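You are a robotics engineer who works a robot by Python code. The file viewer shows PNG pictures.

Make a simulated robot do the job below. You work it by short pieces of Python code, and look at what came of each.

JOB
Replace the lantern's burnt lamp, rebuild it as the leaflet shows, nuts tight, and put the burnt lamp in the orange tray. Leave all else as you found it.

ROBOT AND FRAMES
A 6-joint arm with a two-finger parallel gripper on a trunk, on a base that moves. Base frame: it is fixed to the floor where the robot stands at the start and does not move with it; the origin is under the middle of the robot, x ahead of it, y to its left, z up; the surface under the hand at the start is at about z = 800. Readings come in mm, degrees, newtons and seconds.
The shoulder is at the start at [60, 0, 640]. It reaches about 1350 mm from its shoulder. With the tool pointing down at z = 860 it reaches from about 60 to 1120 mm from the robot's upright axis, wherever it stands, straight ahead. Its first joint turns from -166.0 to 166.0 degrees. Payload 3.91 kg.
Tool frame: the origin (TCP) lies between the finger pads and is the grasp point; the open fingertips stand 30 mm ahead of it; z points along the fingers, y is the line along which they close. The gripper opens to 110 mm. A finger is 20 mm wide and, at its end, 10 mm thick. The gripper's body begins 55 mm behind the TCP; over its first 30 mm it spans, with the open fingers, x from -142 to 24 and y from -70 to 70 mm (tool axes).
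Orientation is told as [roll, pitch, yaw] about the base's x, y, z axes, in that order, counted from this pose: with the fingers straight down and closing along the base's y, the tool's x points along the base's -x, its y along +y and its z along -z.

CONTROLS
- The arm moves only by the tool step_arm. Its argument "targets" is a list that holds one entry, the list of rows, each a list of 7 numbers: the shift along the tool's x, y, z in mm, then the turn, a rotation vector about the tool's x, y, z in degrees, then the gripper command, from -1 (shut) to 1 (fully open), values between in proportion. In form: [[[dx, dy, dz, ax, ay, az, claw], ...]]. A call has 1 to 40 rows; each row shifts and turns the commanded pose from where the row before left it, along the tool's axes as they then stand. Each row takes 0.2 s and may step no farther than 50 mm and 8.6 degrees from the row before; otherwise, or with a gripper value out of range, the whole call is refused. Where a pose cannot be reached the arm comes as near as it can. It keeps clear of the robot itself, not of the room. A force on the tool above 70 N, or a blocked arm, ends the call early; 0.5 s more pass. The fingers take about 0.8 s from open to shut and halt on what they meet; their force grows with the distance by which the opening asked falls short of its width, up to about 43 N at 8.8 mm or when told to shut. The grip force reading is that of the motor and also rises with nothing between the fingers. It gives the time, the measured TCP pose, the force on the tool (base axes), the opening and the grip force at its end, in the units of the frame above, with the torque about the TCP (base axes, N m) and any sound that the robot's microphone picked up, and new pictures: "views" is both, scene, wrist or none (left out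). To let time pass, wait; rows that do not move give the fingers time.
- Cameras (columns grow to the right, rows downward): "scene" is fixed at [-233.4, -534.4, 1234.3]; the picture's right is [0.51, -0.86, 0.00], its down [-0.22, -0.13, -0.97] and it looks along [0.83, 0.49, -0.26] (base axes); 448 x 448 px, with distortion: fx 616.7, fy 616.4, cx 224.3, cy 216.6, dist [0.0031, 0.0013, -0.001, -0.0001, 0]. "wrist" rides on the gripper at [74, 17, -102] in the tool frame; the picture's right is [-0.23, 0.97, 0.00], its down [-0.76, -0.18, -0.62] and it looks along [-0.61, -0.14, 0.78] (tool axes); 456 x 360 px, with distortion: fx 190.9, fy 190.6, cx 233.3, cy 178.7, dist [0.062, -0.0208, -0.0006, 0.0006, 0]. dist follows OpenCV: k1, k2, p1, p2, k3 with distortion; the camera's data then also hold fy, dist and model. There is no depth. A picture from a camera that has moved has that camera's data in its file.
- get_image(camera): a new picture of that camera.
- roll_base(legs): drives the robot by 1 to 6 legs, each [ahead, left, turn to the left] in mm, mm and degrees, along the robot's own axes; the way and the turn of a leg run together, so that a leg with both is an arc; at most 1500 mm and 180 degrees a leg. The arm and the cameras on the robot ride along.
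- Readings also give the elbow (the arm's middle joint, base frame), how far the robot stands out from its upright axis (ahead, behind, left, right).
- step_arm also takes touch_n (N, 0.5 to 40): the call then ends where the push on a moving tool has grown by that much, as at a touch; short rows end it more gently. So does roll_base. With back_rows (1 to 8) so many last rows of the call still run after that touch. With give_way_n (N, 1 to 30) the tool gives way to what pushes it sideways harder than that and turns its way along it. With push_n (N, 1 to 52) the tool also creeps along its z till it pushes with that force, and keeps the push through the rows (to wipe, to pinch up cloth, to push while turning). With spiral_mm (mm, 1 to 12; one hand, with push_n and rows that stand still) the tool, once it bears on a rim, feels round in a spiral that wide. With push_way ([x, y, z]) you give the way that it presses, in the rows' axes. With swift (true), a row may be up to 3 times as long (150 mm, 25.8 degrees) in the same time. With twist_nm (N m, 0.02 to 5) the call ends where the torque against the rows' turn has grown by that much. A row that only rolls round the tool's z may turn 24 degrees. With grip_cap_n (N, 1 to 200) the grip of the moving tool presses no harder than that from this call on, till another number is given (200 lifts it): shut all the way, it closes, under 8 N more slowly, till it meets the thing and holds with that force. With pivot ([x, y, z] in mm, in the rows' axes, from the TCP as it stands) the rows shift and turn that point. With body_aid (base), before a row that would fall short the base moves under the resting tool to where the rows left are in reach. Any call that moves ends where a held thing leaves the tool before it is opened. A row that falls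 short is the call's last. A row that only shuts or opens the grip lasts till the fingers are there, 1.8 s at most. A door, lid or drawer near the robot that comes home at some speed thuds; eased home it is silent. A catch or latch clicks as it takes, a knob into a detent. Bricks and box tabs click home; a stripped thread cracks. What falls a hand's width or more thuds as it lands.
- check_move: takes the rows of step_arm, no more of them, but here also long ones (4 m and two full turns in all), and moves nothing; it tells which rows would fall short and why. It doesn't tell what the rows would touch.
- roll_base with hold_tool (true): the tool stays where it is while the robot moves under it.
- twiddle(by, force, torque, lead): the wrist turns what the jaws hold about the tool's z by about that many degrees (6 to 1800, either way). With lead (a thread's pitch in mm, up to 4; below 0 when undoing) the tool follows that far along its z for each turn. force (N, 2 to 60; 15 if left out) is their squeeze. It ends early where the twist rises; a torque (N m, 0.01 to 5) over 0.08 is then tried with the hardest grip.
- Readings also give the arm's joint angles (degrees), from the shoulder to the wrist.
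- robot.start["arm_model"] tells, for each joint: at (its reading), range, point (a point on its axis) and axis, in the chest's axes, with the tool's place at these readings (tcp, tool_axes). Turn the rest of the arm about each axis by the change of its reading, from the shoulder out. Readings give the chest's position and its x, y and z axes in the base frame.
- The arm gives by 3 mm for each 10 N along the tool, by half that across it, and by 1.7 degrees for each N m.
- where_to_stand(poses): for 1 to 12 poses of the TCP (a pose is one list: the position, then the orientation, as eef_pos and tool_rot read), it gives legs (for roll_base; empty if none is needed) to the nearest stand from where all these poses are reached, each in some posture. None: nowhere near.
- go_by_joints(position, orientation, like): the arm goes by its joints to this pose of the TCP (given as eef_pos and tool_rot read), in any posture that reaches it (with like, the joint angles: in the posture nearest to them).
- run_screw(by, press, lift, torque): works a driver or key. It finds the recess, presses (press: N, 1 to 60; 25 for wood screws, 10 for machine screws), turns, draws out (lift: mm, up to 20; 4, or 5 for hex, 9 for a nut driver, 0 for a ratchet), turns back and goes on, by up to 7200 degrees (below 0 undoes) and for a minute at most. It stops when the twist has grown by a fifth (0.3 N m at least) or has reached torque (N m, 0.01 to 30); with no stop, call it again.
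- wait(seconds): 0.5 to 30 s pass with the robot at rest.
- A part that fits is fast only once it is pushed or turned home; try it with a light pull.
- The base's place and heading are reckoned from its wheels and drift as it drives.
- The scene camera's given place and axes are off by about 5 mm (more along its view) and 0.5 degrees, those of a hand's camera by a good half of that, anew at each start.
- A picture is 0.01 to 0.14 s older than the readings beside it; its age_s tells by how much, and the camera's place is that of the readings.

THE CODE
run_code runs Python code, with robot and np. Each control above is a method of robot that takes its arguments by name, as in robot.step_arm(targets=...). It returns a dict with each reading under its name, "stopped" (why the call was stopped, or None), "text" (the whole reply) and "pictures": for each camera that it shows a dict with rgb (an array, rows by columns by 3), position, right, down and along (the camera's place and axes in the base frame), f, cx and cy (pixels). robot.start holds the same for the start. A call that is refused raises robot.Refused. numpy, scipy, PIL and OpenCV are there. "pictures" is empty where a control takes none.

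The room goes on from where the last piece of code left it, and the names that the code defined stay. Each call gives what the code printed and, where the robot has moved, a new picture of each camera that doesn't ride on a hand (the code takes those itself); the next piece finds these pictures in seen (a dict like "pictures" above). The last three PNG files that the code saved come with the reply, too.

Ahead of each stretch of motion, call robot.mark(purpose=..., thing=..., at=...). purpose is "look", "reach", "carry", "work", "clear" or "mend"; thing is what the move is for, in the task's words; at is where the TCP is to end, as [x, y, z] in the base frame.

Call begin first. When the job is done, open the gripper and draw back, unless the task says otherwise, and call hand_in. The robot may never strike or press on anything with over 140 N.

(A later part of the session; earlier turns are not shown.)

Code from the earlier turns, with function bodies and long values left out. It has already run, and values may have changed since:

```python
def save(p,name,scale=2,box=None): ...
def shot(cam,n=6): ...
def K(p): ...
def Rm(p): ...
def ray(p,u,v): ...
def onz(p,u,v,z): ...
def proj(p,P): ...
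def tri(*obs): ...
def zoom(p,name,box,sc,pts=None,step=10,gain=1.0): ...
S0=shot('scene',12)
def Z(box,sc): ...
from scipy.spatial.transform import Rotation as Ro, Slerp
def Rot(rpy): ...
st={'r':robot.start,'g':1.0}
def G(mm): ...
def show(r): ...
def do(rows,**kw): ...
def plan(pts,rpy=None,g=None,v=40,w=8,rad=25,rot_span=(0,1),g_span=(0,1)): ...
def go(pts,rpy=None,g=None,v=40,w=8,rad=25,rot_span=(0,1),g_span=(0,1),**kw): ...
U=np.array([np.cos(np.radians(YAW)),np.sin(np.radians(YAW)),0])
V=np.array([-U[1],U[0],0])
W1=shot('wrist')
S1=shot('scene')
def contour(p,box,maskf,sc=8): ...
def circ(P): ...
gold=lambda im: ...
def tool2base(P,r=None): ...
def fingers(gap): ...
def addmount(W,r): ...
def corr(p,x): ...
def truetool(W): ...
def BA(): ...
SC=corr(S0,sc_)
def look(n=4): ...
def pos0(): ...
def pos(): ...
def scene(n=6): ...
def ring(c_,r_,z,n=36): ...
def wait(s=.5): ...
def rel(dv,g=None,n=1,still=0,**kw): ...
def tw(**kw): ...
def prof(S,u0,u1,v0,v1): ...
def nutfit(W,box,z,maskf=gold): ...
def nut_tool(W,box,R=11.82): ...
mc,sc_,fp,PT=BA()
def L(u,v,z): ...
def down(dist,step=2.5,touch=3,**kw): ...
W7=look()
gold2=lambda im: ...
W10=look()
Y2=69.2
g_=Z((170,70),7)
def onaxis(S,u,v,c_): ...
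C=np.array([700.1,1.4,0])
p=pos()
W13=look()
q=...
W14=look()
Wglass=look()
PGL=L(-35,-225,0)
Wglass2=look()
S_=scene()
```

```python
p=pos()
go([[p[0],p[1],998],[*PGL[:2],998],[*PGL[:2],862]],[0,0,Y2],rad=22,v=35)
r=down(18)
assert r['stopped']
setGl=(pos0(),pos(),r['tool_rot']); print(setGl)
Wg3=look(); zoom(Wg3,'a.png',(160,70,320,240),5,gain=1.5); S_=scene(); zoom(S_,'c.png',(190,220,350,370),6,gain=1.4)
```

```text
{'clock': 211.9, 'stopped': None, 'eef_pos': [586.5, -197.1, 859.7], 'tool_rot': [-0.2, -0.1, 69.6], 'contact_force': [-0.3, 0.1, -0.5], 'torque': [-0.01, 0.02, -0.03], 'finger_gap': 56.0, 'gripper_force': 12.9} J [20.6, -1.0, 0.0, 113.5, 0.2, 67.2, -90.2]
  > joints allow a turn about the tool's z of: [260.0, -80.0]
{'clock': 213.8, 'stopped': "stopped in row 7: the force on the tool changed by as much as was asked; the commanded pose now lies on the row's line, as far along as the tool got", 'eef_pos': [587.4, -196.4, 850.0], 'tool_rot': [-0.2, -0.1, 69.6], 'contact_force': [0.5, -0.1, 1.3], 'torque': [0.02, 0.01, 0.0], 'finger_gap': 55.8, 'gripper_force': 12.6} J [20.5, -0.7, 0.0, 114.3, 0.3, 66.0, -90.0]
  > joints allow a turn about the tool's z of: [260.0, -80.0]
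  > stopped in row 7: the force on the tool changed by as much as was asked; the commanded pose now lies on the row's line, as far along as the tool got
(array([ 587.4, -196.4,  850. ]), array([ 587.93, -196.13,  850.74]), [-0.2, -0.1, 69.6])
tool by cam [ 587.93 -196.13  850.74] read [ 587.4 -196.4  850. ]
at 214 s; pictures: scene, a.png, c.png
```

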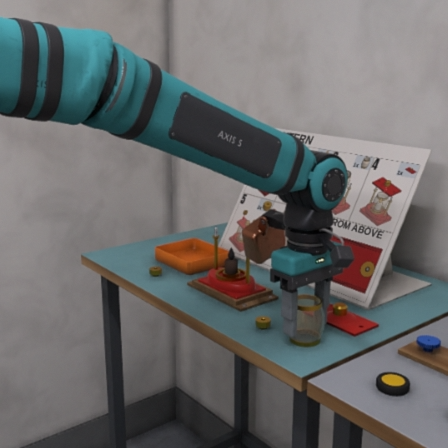

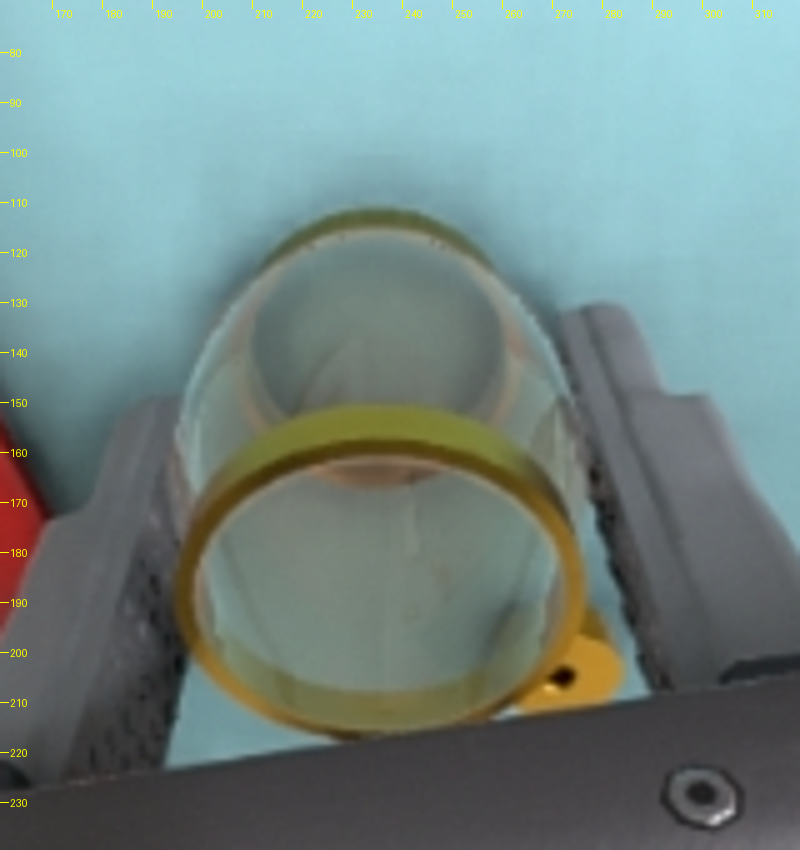

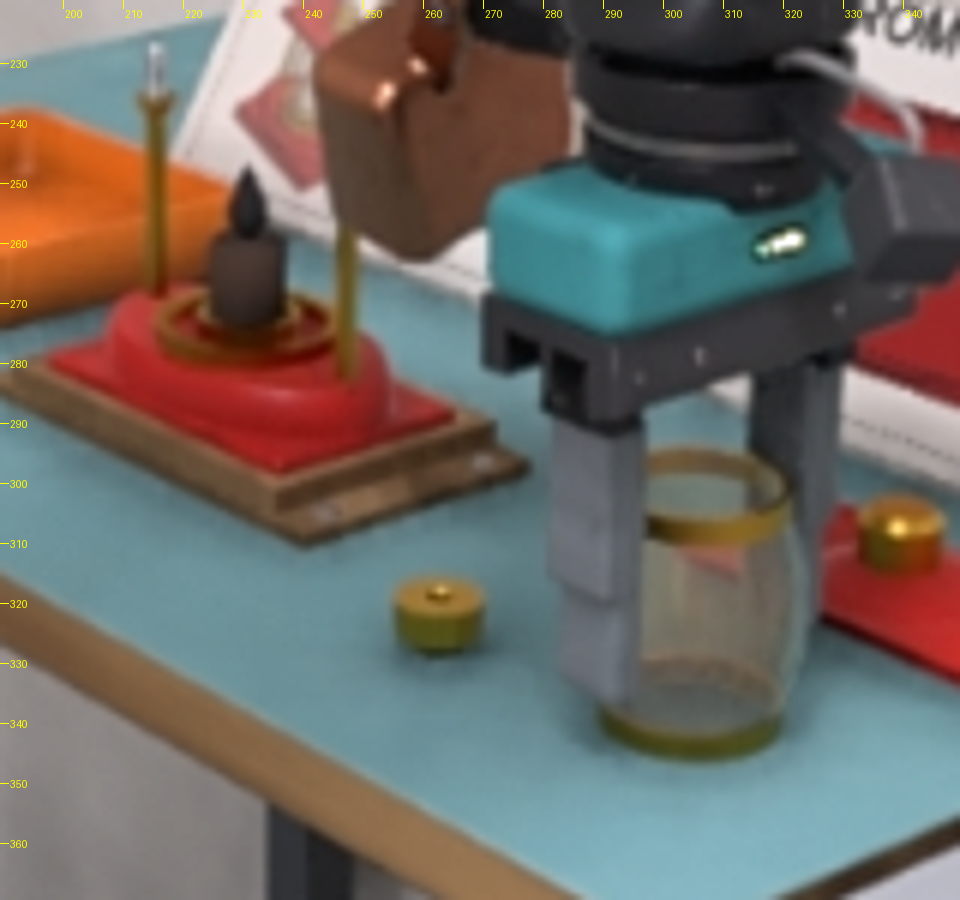

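```python
robot.mark(purpose='clear',thing='glass',at=[*PGL[:2],930])
do([[0,0,0,0,0,0,G(74)]])
Wg4=look()
robot.mark(purpose='reach',thing='burnt lamp',at=[*C[:2],875])
p=pos()
go([[p[0],p[1],975],[*C[:2],975],[*C[:2],905]],[0,0,Y2],g=G(40),g_span=(.3,.75),rad=30)
W15=look(); save(W15,'w.png',2); zoom(W15,'a.png',(170,70,310,220),7,ring(W15['tp'],12,863),gain=1.8)
```

```text
{'clock': 214.4, 'stopped': None, 'eef_pos': [587.7, -196.2, 849.6], 'tool_rot': [-0.1, -0.1, 69.5], 'contact_force': [0.7, 0.7, 0.0], 'torque': [-0.01, -0.02, 0.0], 'finger_gap': 73.7, 'gripper_force': 0.0} J [20.4, -0.6, 0.0, 114.3, 0.3, 66.0, -90.0]
  > mean force: [-0.01, 0.03, 0.52]
  > joints allow a turn about the tool's z of: [260.0, -80.0]
tool by cam [ 588.23 -195.87  850.34] read [ 587.7 -196.2  849.6]
{'clock': 217.4, 'stopped': None, 'eef_pos': [702.7, 4.3, 903.3], 'tool_rot': [-0.1, 0.1, 69.1], 'contact_force': [0.3, -1.1, 0.0], 'torque': [0.0, -0.04, 0.02], 'finger_gap': 39.7, 'gripper_force': 0.0} J [-0.4, 5.4, 0.0, 101.5, -0.2, 72.9, -68.6]
  > joints allow a turn about the tool's z of: [240.0, -100.0]
tool by cam [703.     4.85 903.85] read [702.7   4.3 903.3]
at 217 s; pictures: scene, w.png, a.png
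```

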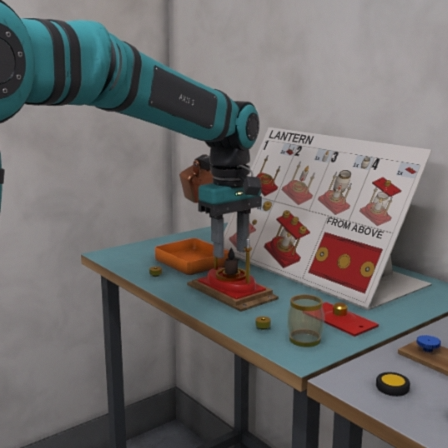

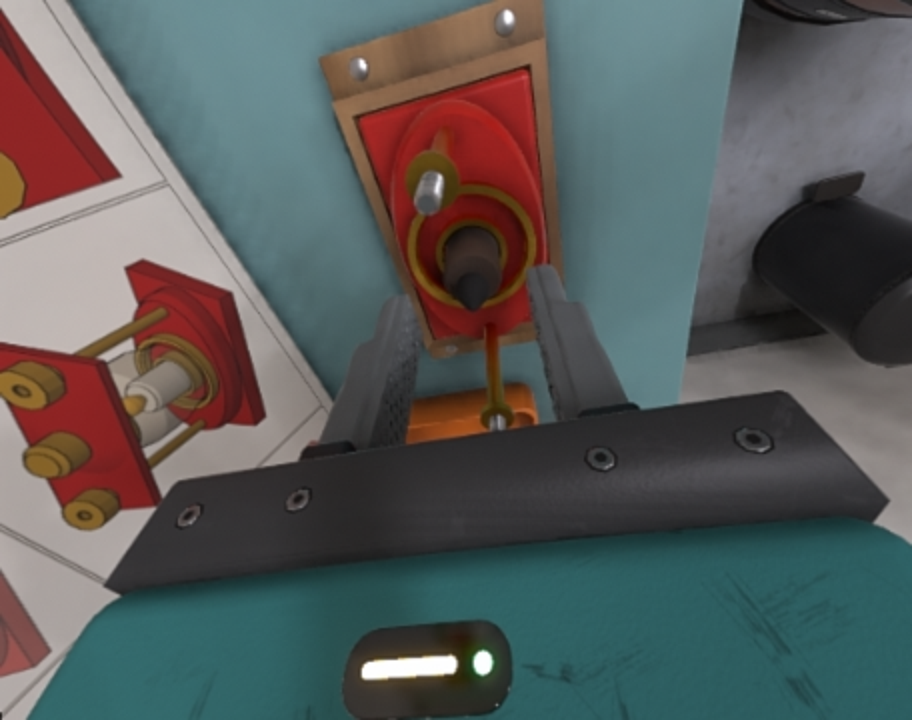

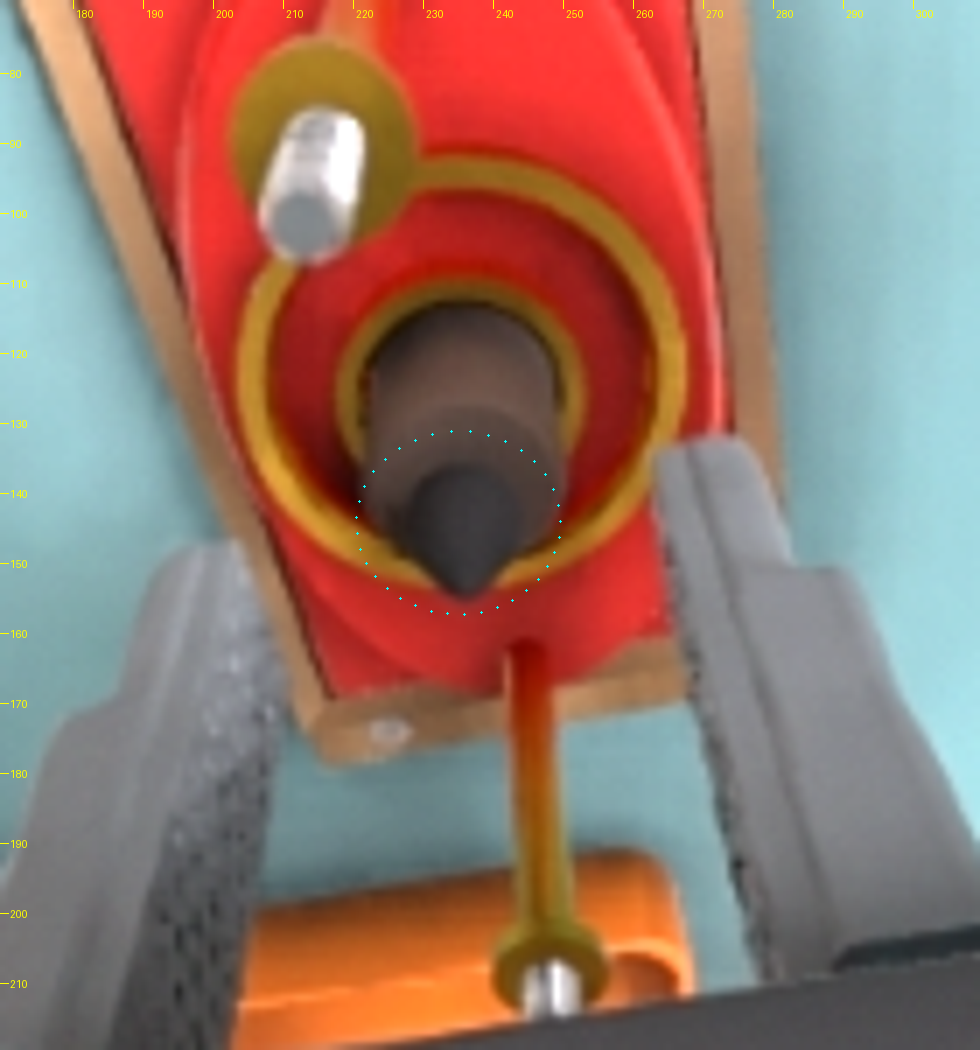

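```python
q=circ([onz(W15,*g_(*q),836) for q in [(237,380),(262,280),(470,155),(560,176),(640,240),(687,365),(600,547),(520,585),(400,585),(300,530),(255,460)]]); print('seat outer',q)
q2=circ([onz(W15,*g_(*q),836) for q in [(268,380),(300,270),(470,190),(560,210),(630,280),(655,370),(620,480),(540,550),(360,535),(290,460)]]); print('seat inner',q2)
q3=circ([onz(W15,*g_(*q),835) for q in [(358,400),(385,335),(460,300),(530,328),(563,400)]]); print('socket inner',q3)
print('tip',onz(W15,*g_(467,600),887))
go([[*q[0],890],[*q[0],875]],[0,0,Y2],v=12,rad=6)
W16=look(); zoom(W16,'a.png',(170,70,310,220),7,ring(W16['tp'],12,863),gain=1.8)
```

```text
seat outer (array([700.29,   1.64]), np.float64(29.42), np.float64(0.16))
seat inner (array([699.88,   0.98]), np.float64(25.26), np.float64(0.23))
socket inner (array([701.07,   2.47]), np.float64(13.51), np.float64(0.1))
tip [699.65   1.4  887.  ]
{'clock': 218.7, 'stopped': None, 'eef_pos': [699.1, 0.7, 875.6], 'tool_rot': [-0.1, 0.1, 69.1], 'contact_force': [-0.5, -0.4, 0.1], 'torque': [0.02, 0.01, -0.02], 'finger_gap': 39.7, 'gripper_force': 0.1} J [-0.1, 5.6, 0.0, 104.2, -0.1, 69.9, -69.0]
  > joints allow a turn about the tool's z of: [240.0, -100.0]
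tool by cam [699.69   1.84 874.69] read [699.1   0.7 875.6]
at 219 s; pictures: scene, a.png
```

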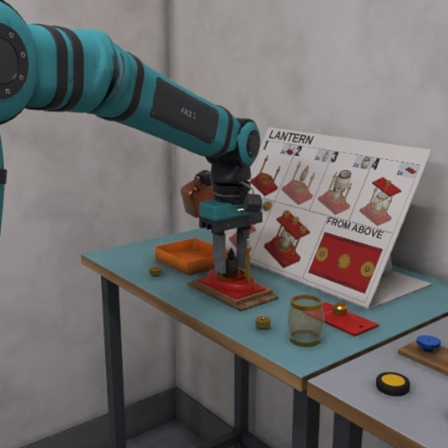

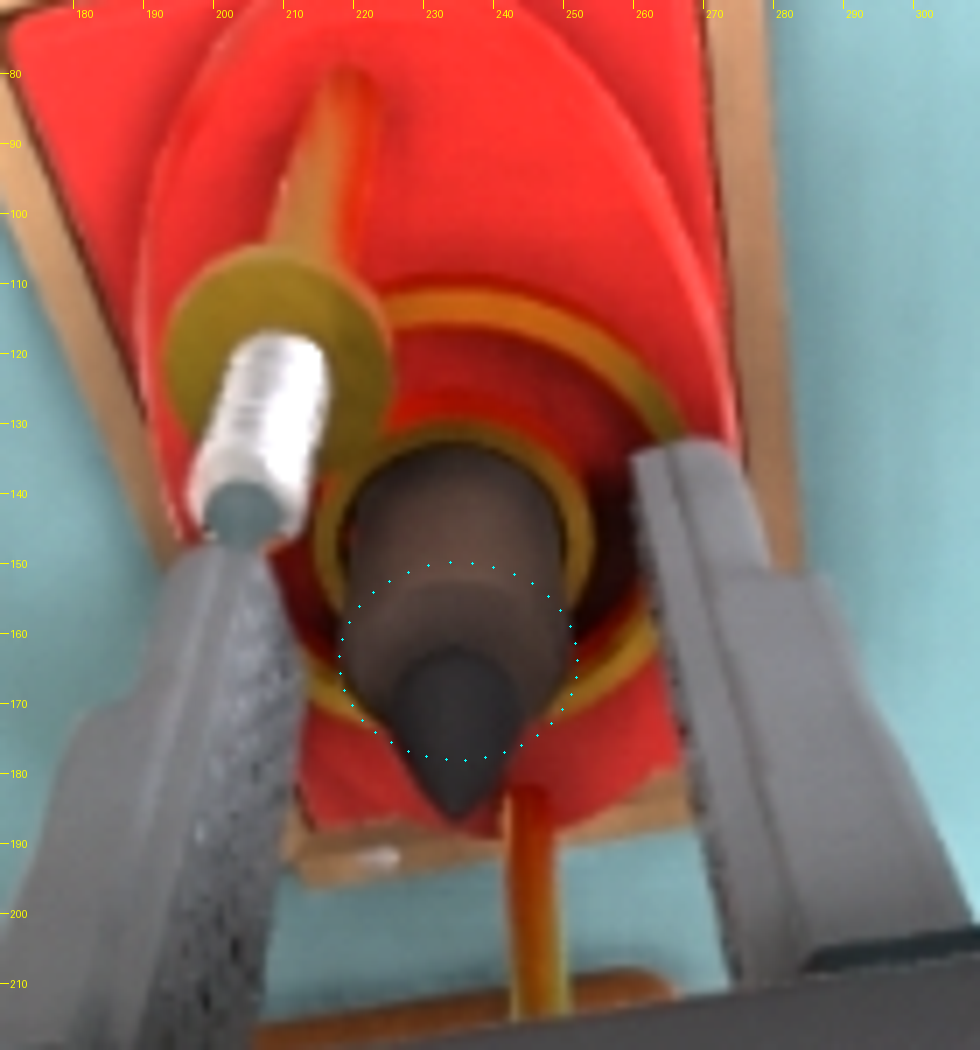

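```python
do([[0,0,0,0,0,0,-1]],grip_cap_n=18)
Wlamp=look(); lamp_pose=(pos0(),pos(),st['r']['tool_rot'])
tr=[onz(W7,u/2,v/2,828) for u,v in [(590,160),(870,92),(805,290),(593,326)]]; print(tr); TR=np.mean(tr,0); print(TR)
robot.mark(purpose='carry',thing='burnt lamp',at=[*TR[:2],848])
r=rel([0,0,16],n=3,touch_n=8)
Wlamp2=look(); S_=scene(); zoom(S_,'c.png',(185,195,295,315),8,gain=1.5); zoom(Wlamp2,'b.png',(170,70,310,220),6,gain=1.8)
```

```text
{'clock': 219.9, 'stopped': None, 'eef_pos': [699.2, 0.4, 875.4], 'tool_rot': [-0.3, 0.0, 69.1], 'contact_force': [1.9, -1.3, 0.0], 'torque': [-0.02, -0.08, -0.01], 'finger_gap': 23.1, 'gripper_force': 16.4} J [0.0, 5.6, 0.0, 104.3, -0.1, 69.6, -69.0]
  > mean force: [0.6, -0.3, 0.12]
  > joints allow a turn about the tool's z of: [240.0, -100.0]
tool by cam [698.42   0.91 874.76] read [699.2   0.4 875.4]
[array([727.4 , 113.82, 828.  ]), array([773.11, 232.34, 828.  ]), array([875.07, 197.45, 828.  ]), array([828.43,  76.05, 828.  ])]
[801.   154.92 828.  ]
{'clock': 221.3, 'stopped': None, 'eef_pos': [696.8, -0.2, 891.6], 'tool_rot': [-0.1, 0.0, 69.1], 'contact_force': [-0.4, 0.2, -0.1], 'torque': [0.01, 0.01, 0.01], 'finger_gap': 23.1, 'gripper_force': 16.0} J [0.1, 5.1, 0.0, 103.1, -0.1, 71.5, -69.1]
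  > joints allow a turn about the tool's z of: [240.0, -100.0]
tool by cam [697.69  -0.12 892.35] read [696.8  -0.2 891.6]
at 221 s; pictures: scene, c.png, b.png
```

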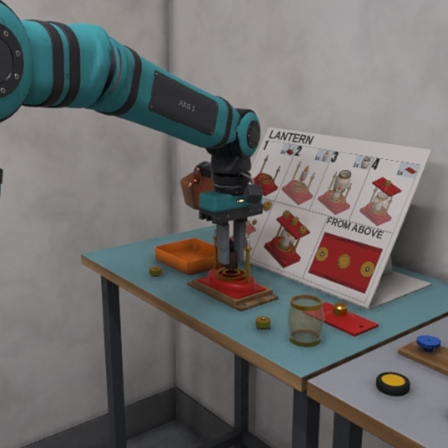

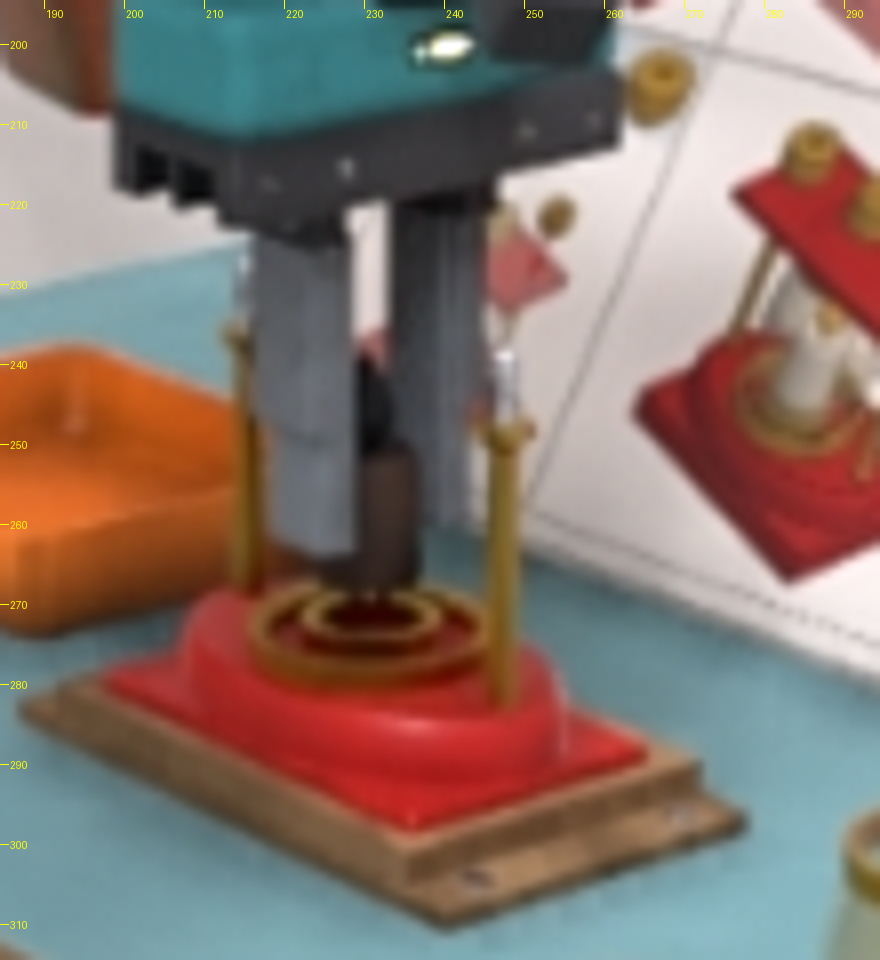

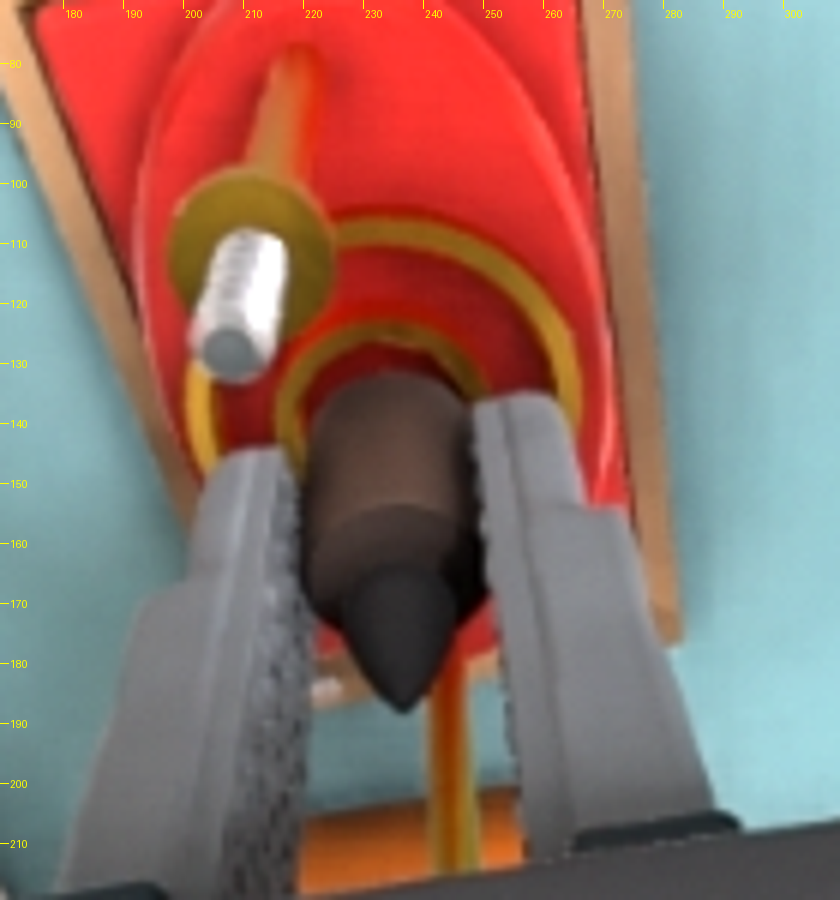

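```python
p=pos()
go([[p[0],p[1],990],[*TR[:2],990],[*TR[:2],859]],[0,0,Y2],rad=22)
r=down(20)
assert r['stopped']
print(pos())
robot.mark(purpose='clear',thing='burnt lamp',at=[*TR[:2],930])
do([[0,0,0,0,0,0,G(44)]])
W17=look(8); save(W17,'w.png',2.5); zoom(W17,'a.png',(0,180,120,330),7,gain=1.3)
def UV(P): P=np.array(P,float); return np.array([(P-C)@U,(P-C)@V,P[2]])
print('wall corner', UV(onz(SC,440/2.5,1048/2.5,0)))
```

```text
{'clock': 224.6, 'stopped': None, 'eef_pos': [801.9, 154.4, 858.0], 'tool_rot': [-0.1, 0.1, 69.1], 'contact_force': [-0.1, -0.5, 0.4], 'torque': [0.02, 0.02, 0.01], 'finger_gap': 22.8, 'gripper_force': 15.4} J [-11.9, 17.1, 0.0, 91.0, -0.1, 71.5, -57.1]
  > joints allow a turn about the tool's z of: [230.0, -110.0]
{'clock': 226.5, 'stopped': "stopped in row 7: the force on the tool changed by as much as was asked; the commanded pose now lies on the row's line, as far along as the tool got", 'eef_pos': [801.2, 153.9, 846.4], 'tool_rot': [-0.1, 0.1, 69.1], 'contact_force': [0.3, 0.1, -0.8], 'torque': [-0.03, -0.01, 0.03], 'finger_gap': 22.8, 'gripper_force': 15.3} J [-11.7, 17.3, 0.0, 91.9, -0.1, 70.4, -57.3]
  > joints allow a turn about the tool's z of: [230.0, -110.0]
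  > stopped in row 7: the force on the tool changed by as much as was asked; the commanded pose now lies on the row's line, as far along as the tool got
[801.64 154.77 847.59]
{'clock': 227.0, 'stopped': None, 'eef_pos': [801.2, 154.0, 846.0], 'tool_rot': [-0.1, 0.1, 69.1], 'contact_force': [-0.3, -1.3, -0.4], 'torque': [-0.05, 0.0, 0.01], 'finger_gap': 44.0, 'gripper_force': 0.0} J [-11.8, 17.3, 0.0, 91.9, -0.2, 70.5, -57.3]
  > mean force: [-0.1, 0.21, -0.15]
  > joints allow a turn about the tool's z of: [230.0, -110.0]
tool by cam [801.55 154.79 847.2 ] read [801.2 154.  846. ]
wall corner [362.8  737.46   0.  ]
at 227 s; pictures: scene, w.png, a.png
```

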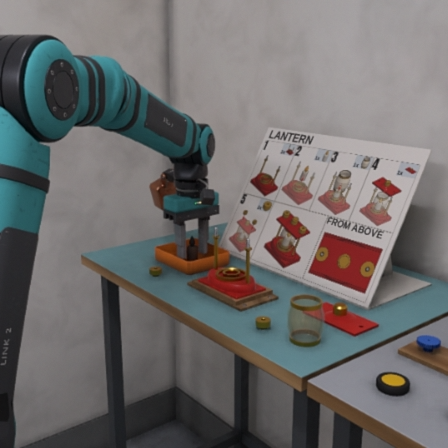

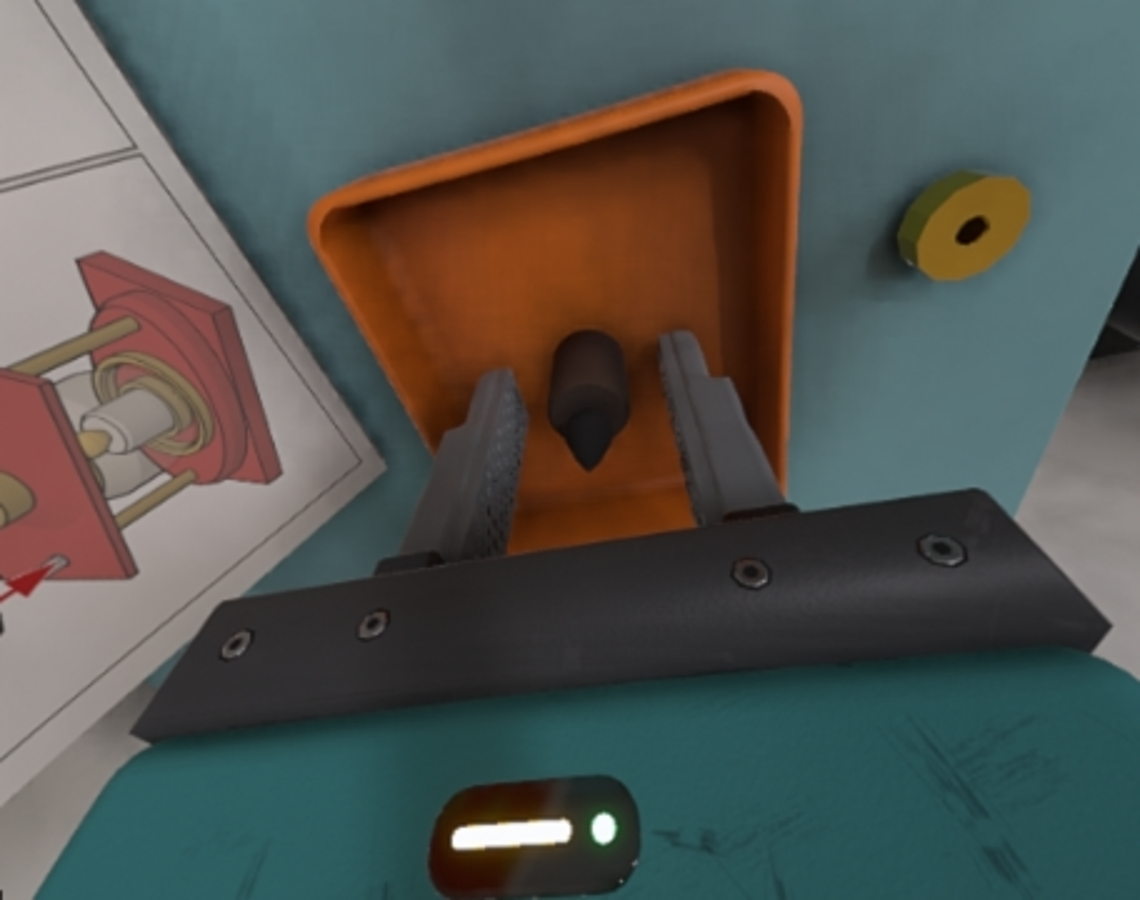

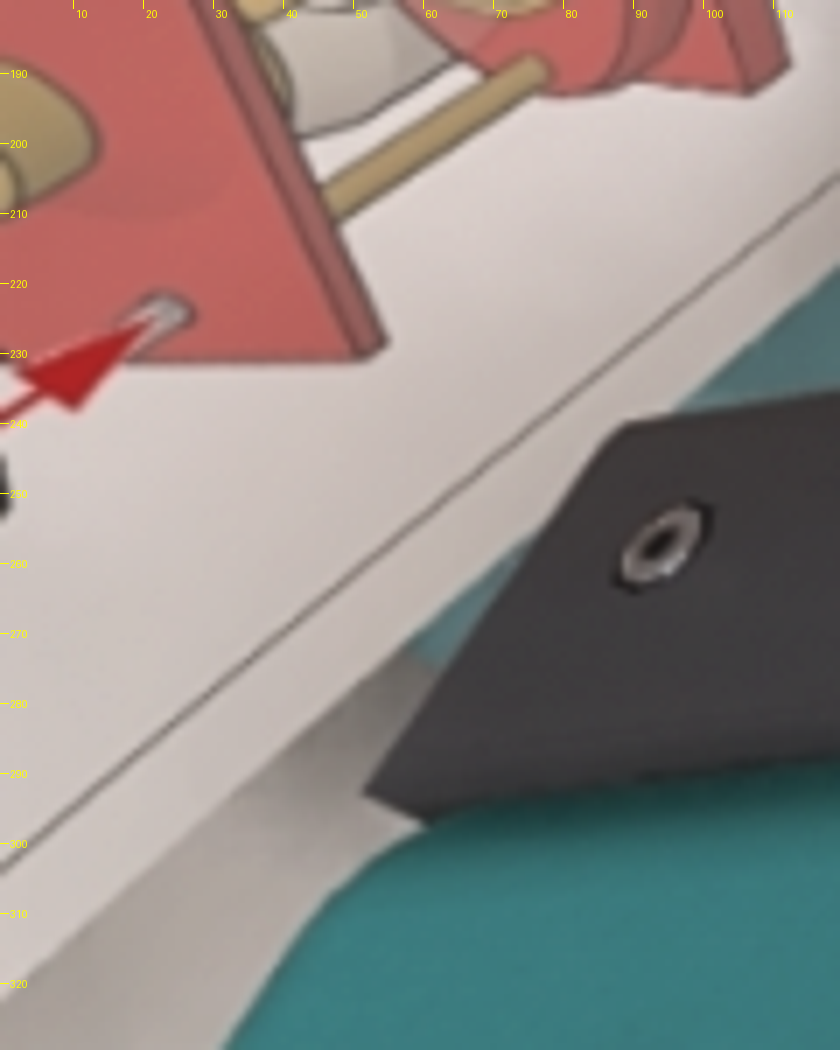

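```python
def onplane(p,u,v,n,k):
    o,d_=ray(p,u,v); return o+d_*((k-(o-C)@n)/(d_@n))
print('leaf topL',UV(onplane(SC,268,127,V,209)),'leaf topR',UV(onplane(SC,431,149,V,-209)))
print('corner',[UV(onplane(SC,171,170,V,k)) for k in (740,760)])
W1c=corr(W1,mc)
print('lamp',UV(tri((W1c,447,195),(W10,82/2.5,724/2.5))[0]),UV(onz(W10,80/2.5,724/2.5,801)))
print('table far edge',UV(onz(W1c,447,208,801)),UV(onz(W17,59,274,801)),UV(onz(W10,5/2.5,720/2.5,801)),UV(onz(SC,447,283,801)))
# hand outline from the scene picture at the first stop
S1c=corr(S1,sc_);tp1,tR1=truetool(W1)
k_=Z((190,80),6)
for n,q,y in [('box low',(640,433),30),('box low2',(770,415),-30),('box far',(838,355),-30),('box top',(765,170),-30),('cam out',(36,230),34),('cam low',(98,307),10),('cam top',(95,183),34)]:
    o,d_=ray(S1c,*k_(*q)); o=tR1.T@(o-tp1); d_=tR1.T@d_; print(n,o+d_*(y-o[1])/d_[1])
zoom(S0,'c.png',(100,330,300,448),5,gain=2.5,step=20)
RL=[0,30,159.5]; tz=Rot(RL)[:,2]
LN=L(308,340,0); pre=LN+[0,0,825+55]-20*tz
p=pos()
rows=plan([[p[0],p[1],950],L(150,335,965),pre],RL,rad=40,rot_span=(.14,.85))
print(len(rows)); print(robot.check_move(targets=[[list(map(float,x)) for x in rows]])['text'])
hand=np.array([[x,y,z] for x in (-24,24) for y in (-70,70) for z in (-55,-100)]+[[x,y,z] for x in (-142,-80) for y in (-40,40) for z in (-70,-140)]+[[x,y,z] for x in (65,102) for y in (0,38) for z in (-95,-132)]+[[x,y,30] for x in (-10,10) for y in (-33,33)]+[[x,y,-205] for x in (-50,50) for y in (-55,55)])
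def sweep(rows):
    p=pos();R=Rot(st['r']['tool_rot'])
    for rw in rows:
        p=p+R@np.array(rw[:3]);R=R@Ro.from_rotvec(rw[3:6],degrees=True).as_matrix()
        H=np.array([UV(q) for q in p+hand@R.T])
        LF=np.array([[130+t*125,v,801+t*250] for t in np.linspace(0,1,26) for v in np.linspace(-209,209,43)])
        print(UV(p),'umax %.0f zmin %.0f leaf %.0f'%(H[:,0].max(),H[:,2].min(),np.linalg.norm(H[:,None]-LF[None],axis=2).min()))
sweep(rows)
```

```text
leaf topL [ 281.1   209.   1063.95] leaf topR [ 288.46 -209.   1063.29]
corner [array([369.08, 740.  , 874.79]), array([382.5 , 760.  , 870.19])]
lamp [316.19 347.57 798.59] [312.51 345.83 801.  ]
table far edge [357.16 358.68 801.  ] [359.86 340.89 801.  ] [355.84 331.29 801.  ] [ 346.81 -231.72  801.  ]
box low [-141.49   30.    -37.98]
box low2 [-135.28  -30.    -51.39]
box far [-164.44  -30.    -66.84]
box top [-129.01  -30.   -124.26]
cam out [  89.18   34.   -116.04]
cam low [ 86.51  10.   -97.31]
cam top [  68.98   34.   -127.48]
19
every row is in reach
[ 41.3  179.21 857.21] umax 111 zmin 827 leaf 61
[ 41.3  179.21 877.23] umax 111 zmin 847 leaf 71
[ 41.3  179.21 902.26] umax 111 zmin 872 leaf 82
[ 42.65 181.13 927.07] umax 113 zmin 896 leaf 91
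[ 51.14 193.3  946.46] umax 121 zmin 914 leaf 91
[ 64.77 212.85 953.24] umax 132 zmin 920 leaf 81
[ 79.05 233.31 955.21] umax 143 zmin 921 leaf 75
[ 93.32 253.76 957.18] umax 153 zmin 923 leaf 78
[107.6  274.22 959.15] umax 161 zmin 924 leaf 90
[121.87 294.68 961.12] umax 169 zmin 926 leaf 87
[137.22 314.34 962.24] umax 184 zmin 927 leaf 88
[157.05 328.94 959.09] umax 205 zmin 925 leaf 88
[179.68 335.63 951.27] umax 228 zmin 918 leaf 80
[202.46 336.77 941.01] umax 249 zmin 908 leaf 69
[225.21 337.54 930.61] umax 268 zmin 899 leaf 59
[247.96 338.31 920.2 ] umax 289 zmin 889 leaf 60
[270.7  339.08 909.8 ] umax 312 zmin 879 leaf 60
[288.9  339.69 901.48] umax 330 zmin 871 leaf 61
[298.   340.   897.32] umax 339 zmin 866 leaf 62
at 227 s; pictures: scene, c.png
```

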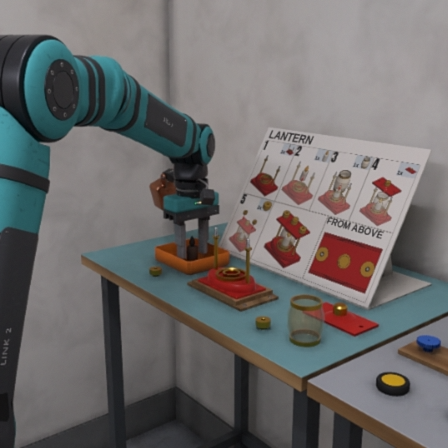

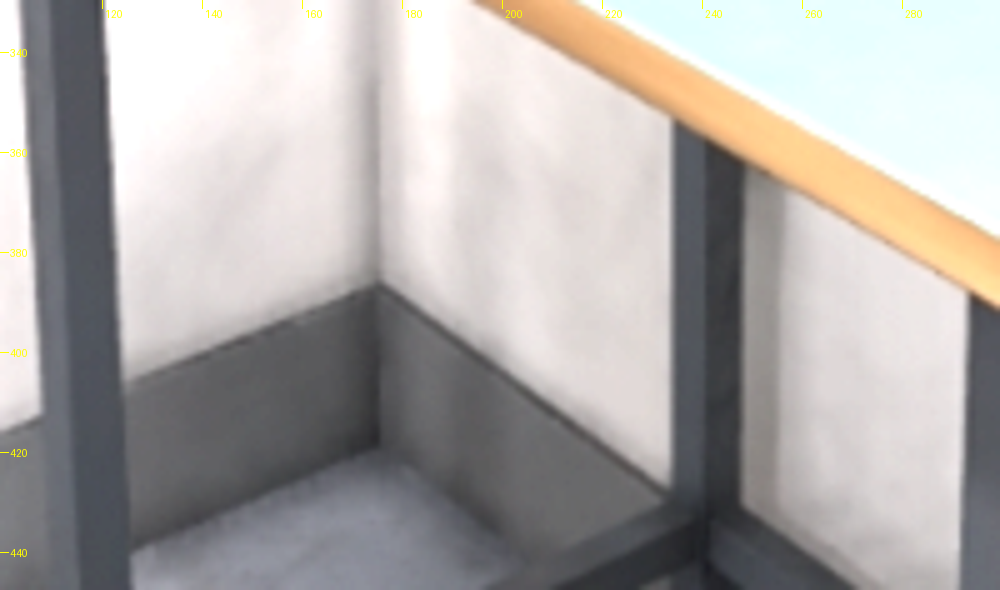

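```python
LN=L(311,345,0); pre=LN+[0,0,825+55]-20*tz
robot.mark(purpose='reach',thing='new lamp',at=list(LN+[0,0,825]-20*tz))
p=pos()
go([[p[0],p[1],950],L(150,340,965),pre],RL,rad=40,rot_span=(.14,.85))
W18=look(6); save(W18,'w.png',2); zoom(W18,'a.png',(190,80,290,180),9,gain=1.4)
```

```text
{'clock': 231.8, 'stopped': None, 'eef_pos': [1102.9, 217.3, 898.2], 'tool_rot': [-0.1, 29.6, 159.2], 'contact_force': [-0.7, -0.8, 0.0], 'torque': [-0.05, -0.01, 0.0], 'finger_gap': 44.0, 'gripper_force': 0.1} J [-15.0, 41.3, 0.0, 50.6, -18.7, 64.0, -139.5]
  > joints allow a turn about the tool's z of: [310.0, -30.0]
tool by cam [1103.27  217.7   898.69] read [1102.9  217.3  898.2]
at 232 s; pictures: scene, w.png, a.png
```

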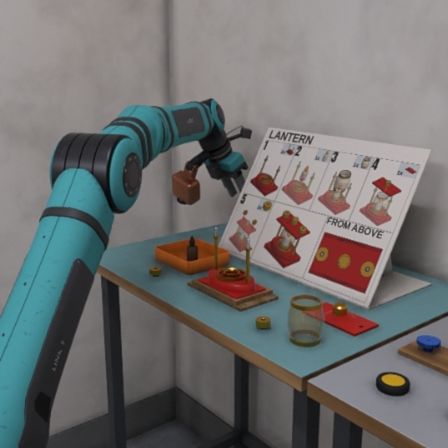

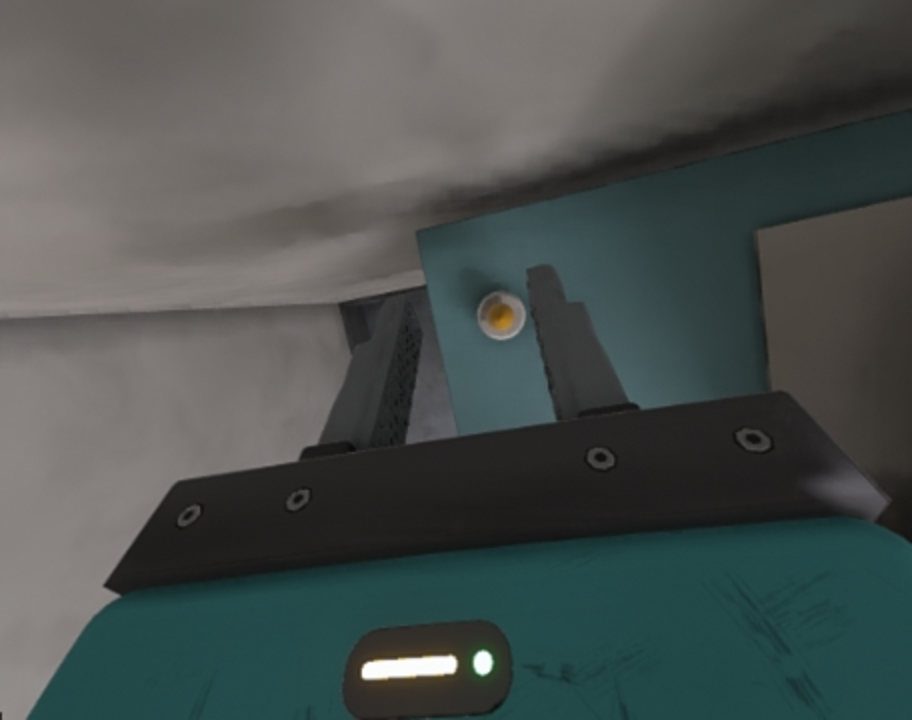

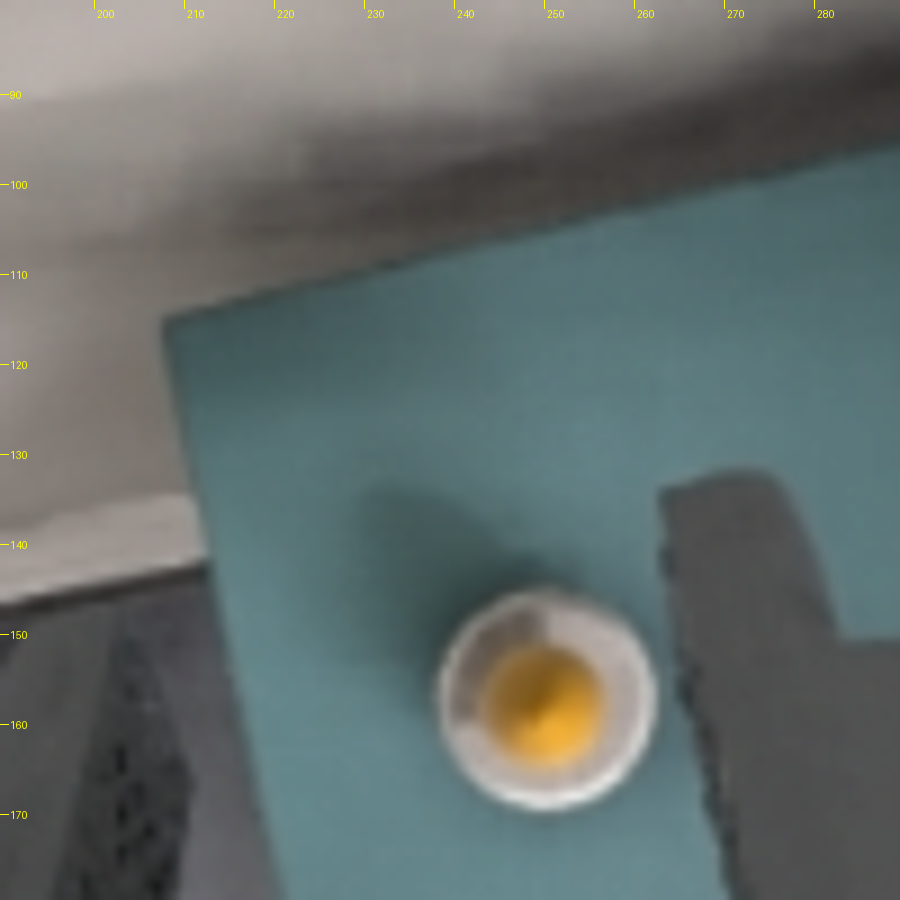

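```python
m_=Z((190,80),9)
q=circ([onz(W18,*m_(*q),835) for q in [(437,700),(468,622),(547,589),(625,620),(657,700),(626,780),(547,812),(468,780)]]); print(q,UV([*q[0],0]))
LN=np.r_[q[0],0]; gp=LN+[0,0,826]-20*tz
go([gp+[0,0,32],gp],RL,v=15,rad=10)
W19=look(6); zoom(W19,'a.png',(190,110,290,210),9,np.r_[ring(W19['tp']+20*W19['tR'][:,2],11.7,835)],gain=1.4)
```

```text
(array([1105.86,  206.97]), np.float64(11.97), np.float64(0.09)) [308.07 334.66   0.  ]
{'clock': 233.4, 'stopped': None, 'eef_pos': [1096.3, 209.7, 841.6], 'tool_rot': [-0.1, 30.4, 159.8], 'contact_force': [-0.8, -0.3, -0.3], 'torque': [-0.01, -0.01, 0.0], 'finger_gap': 44.0, 'gripper_force': 0.1} J [-14.7, 40.0, 0.0, 59.0, -20.3, 56.7, -137.4]
  > joints allow a turn about the tool's z of: [310.0, -30.0]
tool by cam [1095.61  211.7   842.22] read [1096.3  209.7  841.6]
at 233 s; pictures: scene, a.png
```

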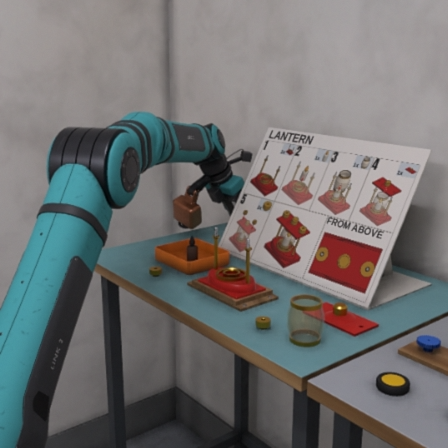

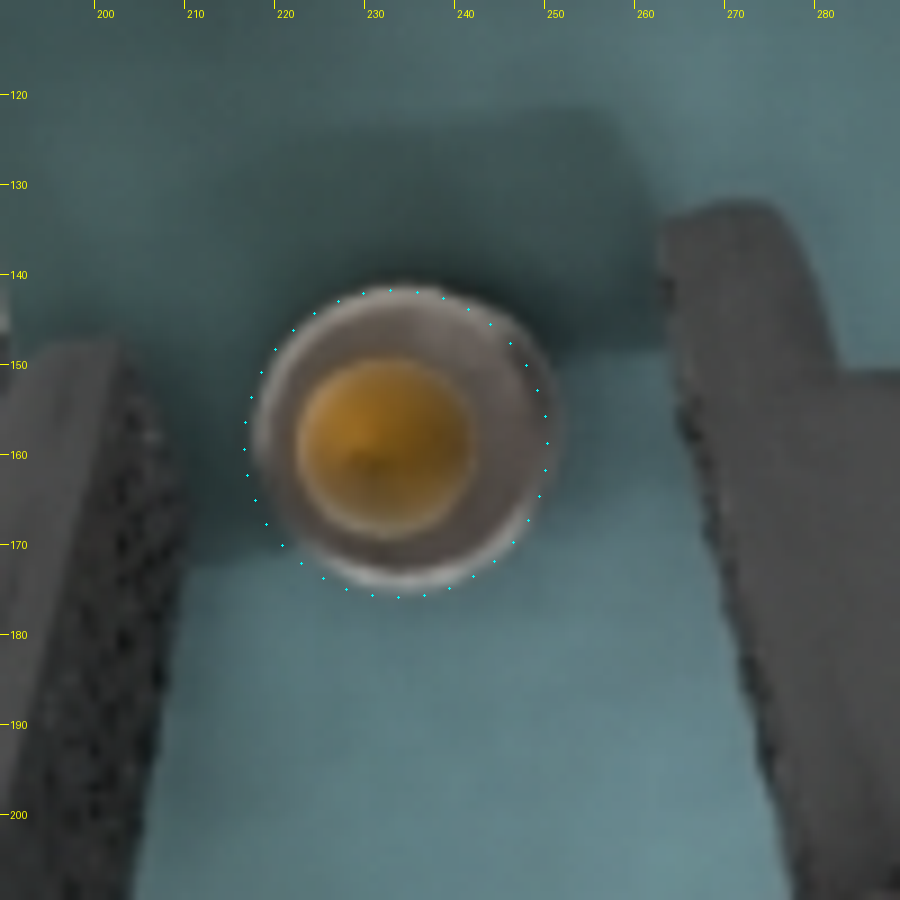

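```python
do([[0,0,0,0,0,0,-1]],grip_cap_n=20)
W20=look(6); nl_pose=(pos0(),pos(),st['r']['tool_rot'])
zoom(W20,'a.png',(190,110,290,210),9,np.r_[ring(W20['tp']+20*W20['tR'][:,2],11.7,835)],gain=1.4)
RI=[st['r']['tool_rot'][0],st['r']['tool_rot'][1],152]; tzi=Rot(RI)[:,2]
ins=C+[0,0,825+30.5]-20*tzi
p=pos()
rows=plan([p+[0,0,70],L(110,335,985),[ins[0],ins[1],995],ins+[0,0,16]],RI,rad=28,rot_span=(.15,.7))
print(len(rows)); print(robot.check_move(targets=[[list(map(float,x)) for x in rows]+[[*(Rot(RI).T@[0,0,-20]),0,0,0,-1]]])['text'])
sweep(rows)
```

```text
{'clock': 235.1, 'stopped': None, 'eef_pos': [1096.4, 209.9, 841.3], 'tool_rot': [0.2, 30.3, 159.8], 'contact_force': [-0.3, 1.1, 0.0], 'torque': [0.0, 0.0, -0.01], 'finger_gap': 22.6, 'gripper_force': 16.6} J [-14.8, 40.1, 0.0, 58.8, -20.3, 57.0, -137.5]
  > mean force: [-0.11, -0.03, 0.28]
  > joints allow a turn about the tool's z of: [310.0, -30.0]
tool by cam [1096.32  212.44  842.07] read [1096.4  209.9  841.3]
20
every row is in reach
[297.22 336.44 857.46] umax 337 zmin 826 leaf 64
[296.97 336.43 888.22] umax 337 zmin 857 leaf 59
[277.43 336.28 919.3 ] umax 318 zmin 888 leaf 58
[241.77 336.01 933.67] umax 282 zmin 903 leaf 58
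[205.94 335.74 947.63] umax 246 zmin 917 leaf 65
[170.1  335.46 961.59] umax 210 zmin 931 leaf 91
[134.26 335.07 975.54] umax 174 zmin 944 leaf 103
[104.21 316.63 985.23] umax 144 zmin 954 leaf 106
[ 90.5  280.77 986.63] umax 131 zmin 956 leaf 97
[ 77.48 244.6  987.71] umax 118 zmin 957 leaf 102
[ 64.47 208.42 988.79] umax 104 zmin 958 leaf 113
[ 51.46 172.25 989.88] umax 91 zmin 959 leaf 121
[ 38.45 136.07 990.96] umax 78 zmin 960 leaf 133
[ 25.44  99.9  992.05] umax 65 zmin 961 leaf 145
[ 12.43  63.72 993.13] umax 52 zmin 962 leaf 157
[ -0.59  27.54 994.2 ] umax 39 zmin 963 leaf 169
[ -9.85   1.79 973.37] umax 30 zmin 942 leaf 168
[-10.     1.39 934.92] umax 30 zmin 904 leaf 151
[-10.     1.39 904.15] umax 30 zmin 873 leaf 137
[-10.     1.39 888.77] umax 30 zmin 858 leaf 130
at 235 s; pictures: scene, a.png
```

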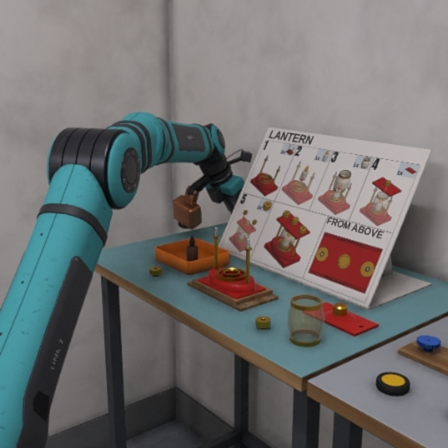

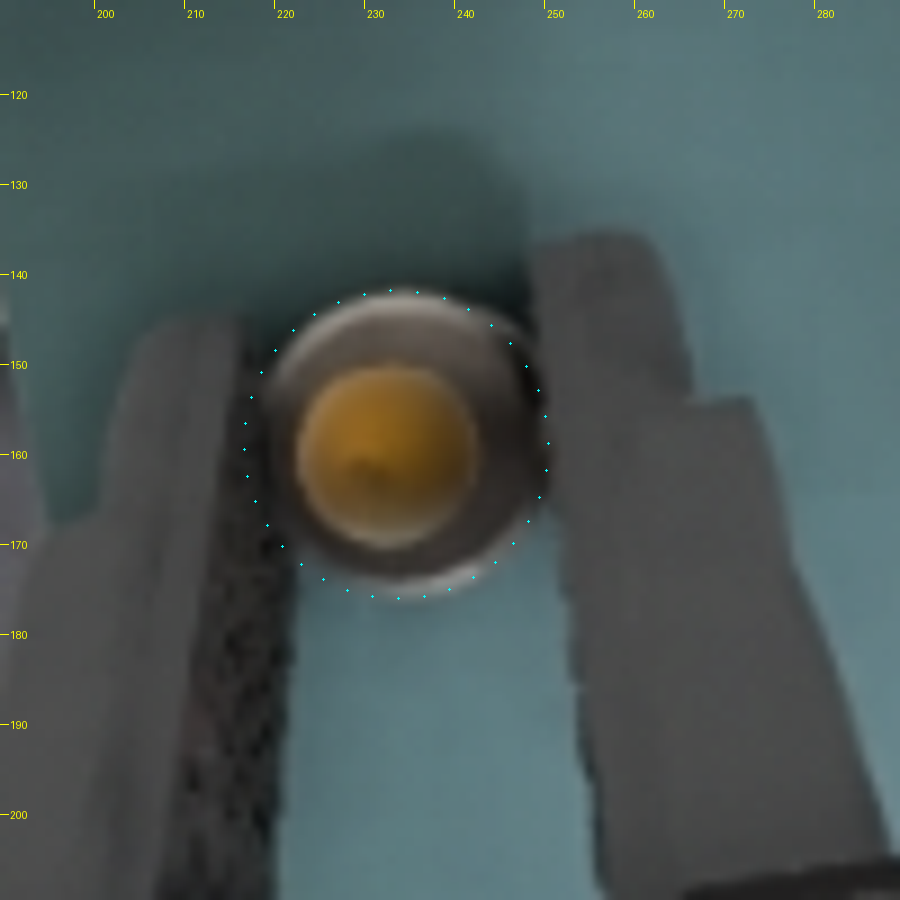

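```python
robot.mark(purpose='carry',thing='new lamp',at=list(ins))
go([p+[0,0,70],L(110,335,985),[ins[0],ins[1],1002],ins+[0,0,17]],RI,rad=28,v=34,rot_span=(.15,.7))
W21=look(6); save(W21,'w.png',2); zoom(W21,'a.png',(185,110,285,210),9,np.r_[ring(W21['tp']+20*W21['tR'][:,2],15.6,836.5),ring(W21['tp']+20*W21['tR'][:,2],29.4,836.5)],gain=1.4)
S_=scene(); zoom(S_,'c.png',(165,175,295,315),7,gain=1.5)
```

```text
{'clock': 241.0, 'stopped': None, 'eef_pos': [690.1, 4.2, 887.3], 'tool_rot': [0.1, 30.4, 151.9], 'contact_force': [0.6, -0.4, -0.2], 'torque': [-0.01, -0.01, 0.04], 'finger_gap': 22.6, 'gripper_force': 17.1} J [-5.6, -2.9, 0.0, 115.6, -24.0, 43.7, -132.3]
  > joints allow a turn about the tool's z of: [300.0, -40.0]
tool by cam [690.96   5.47 886.77] read [690.1   4.2 887.3]
at 241 s; pictures: scene, w.png, a.png, c.png
```

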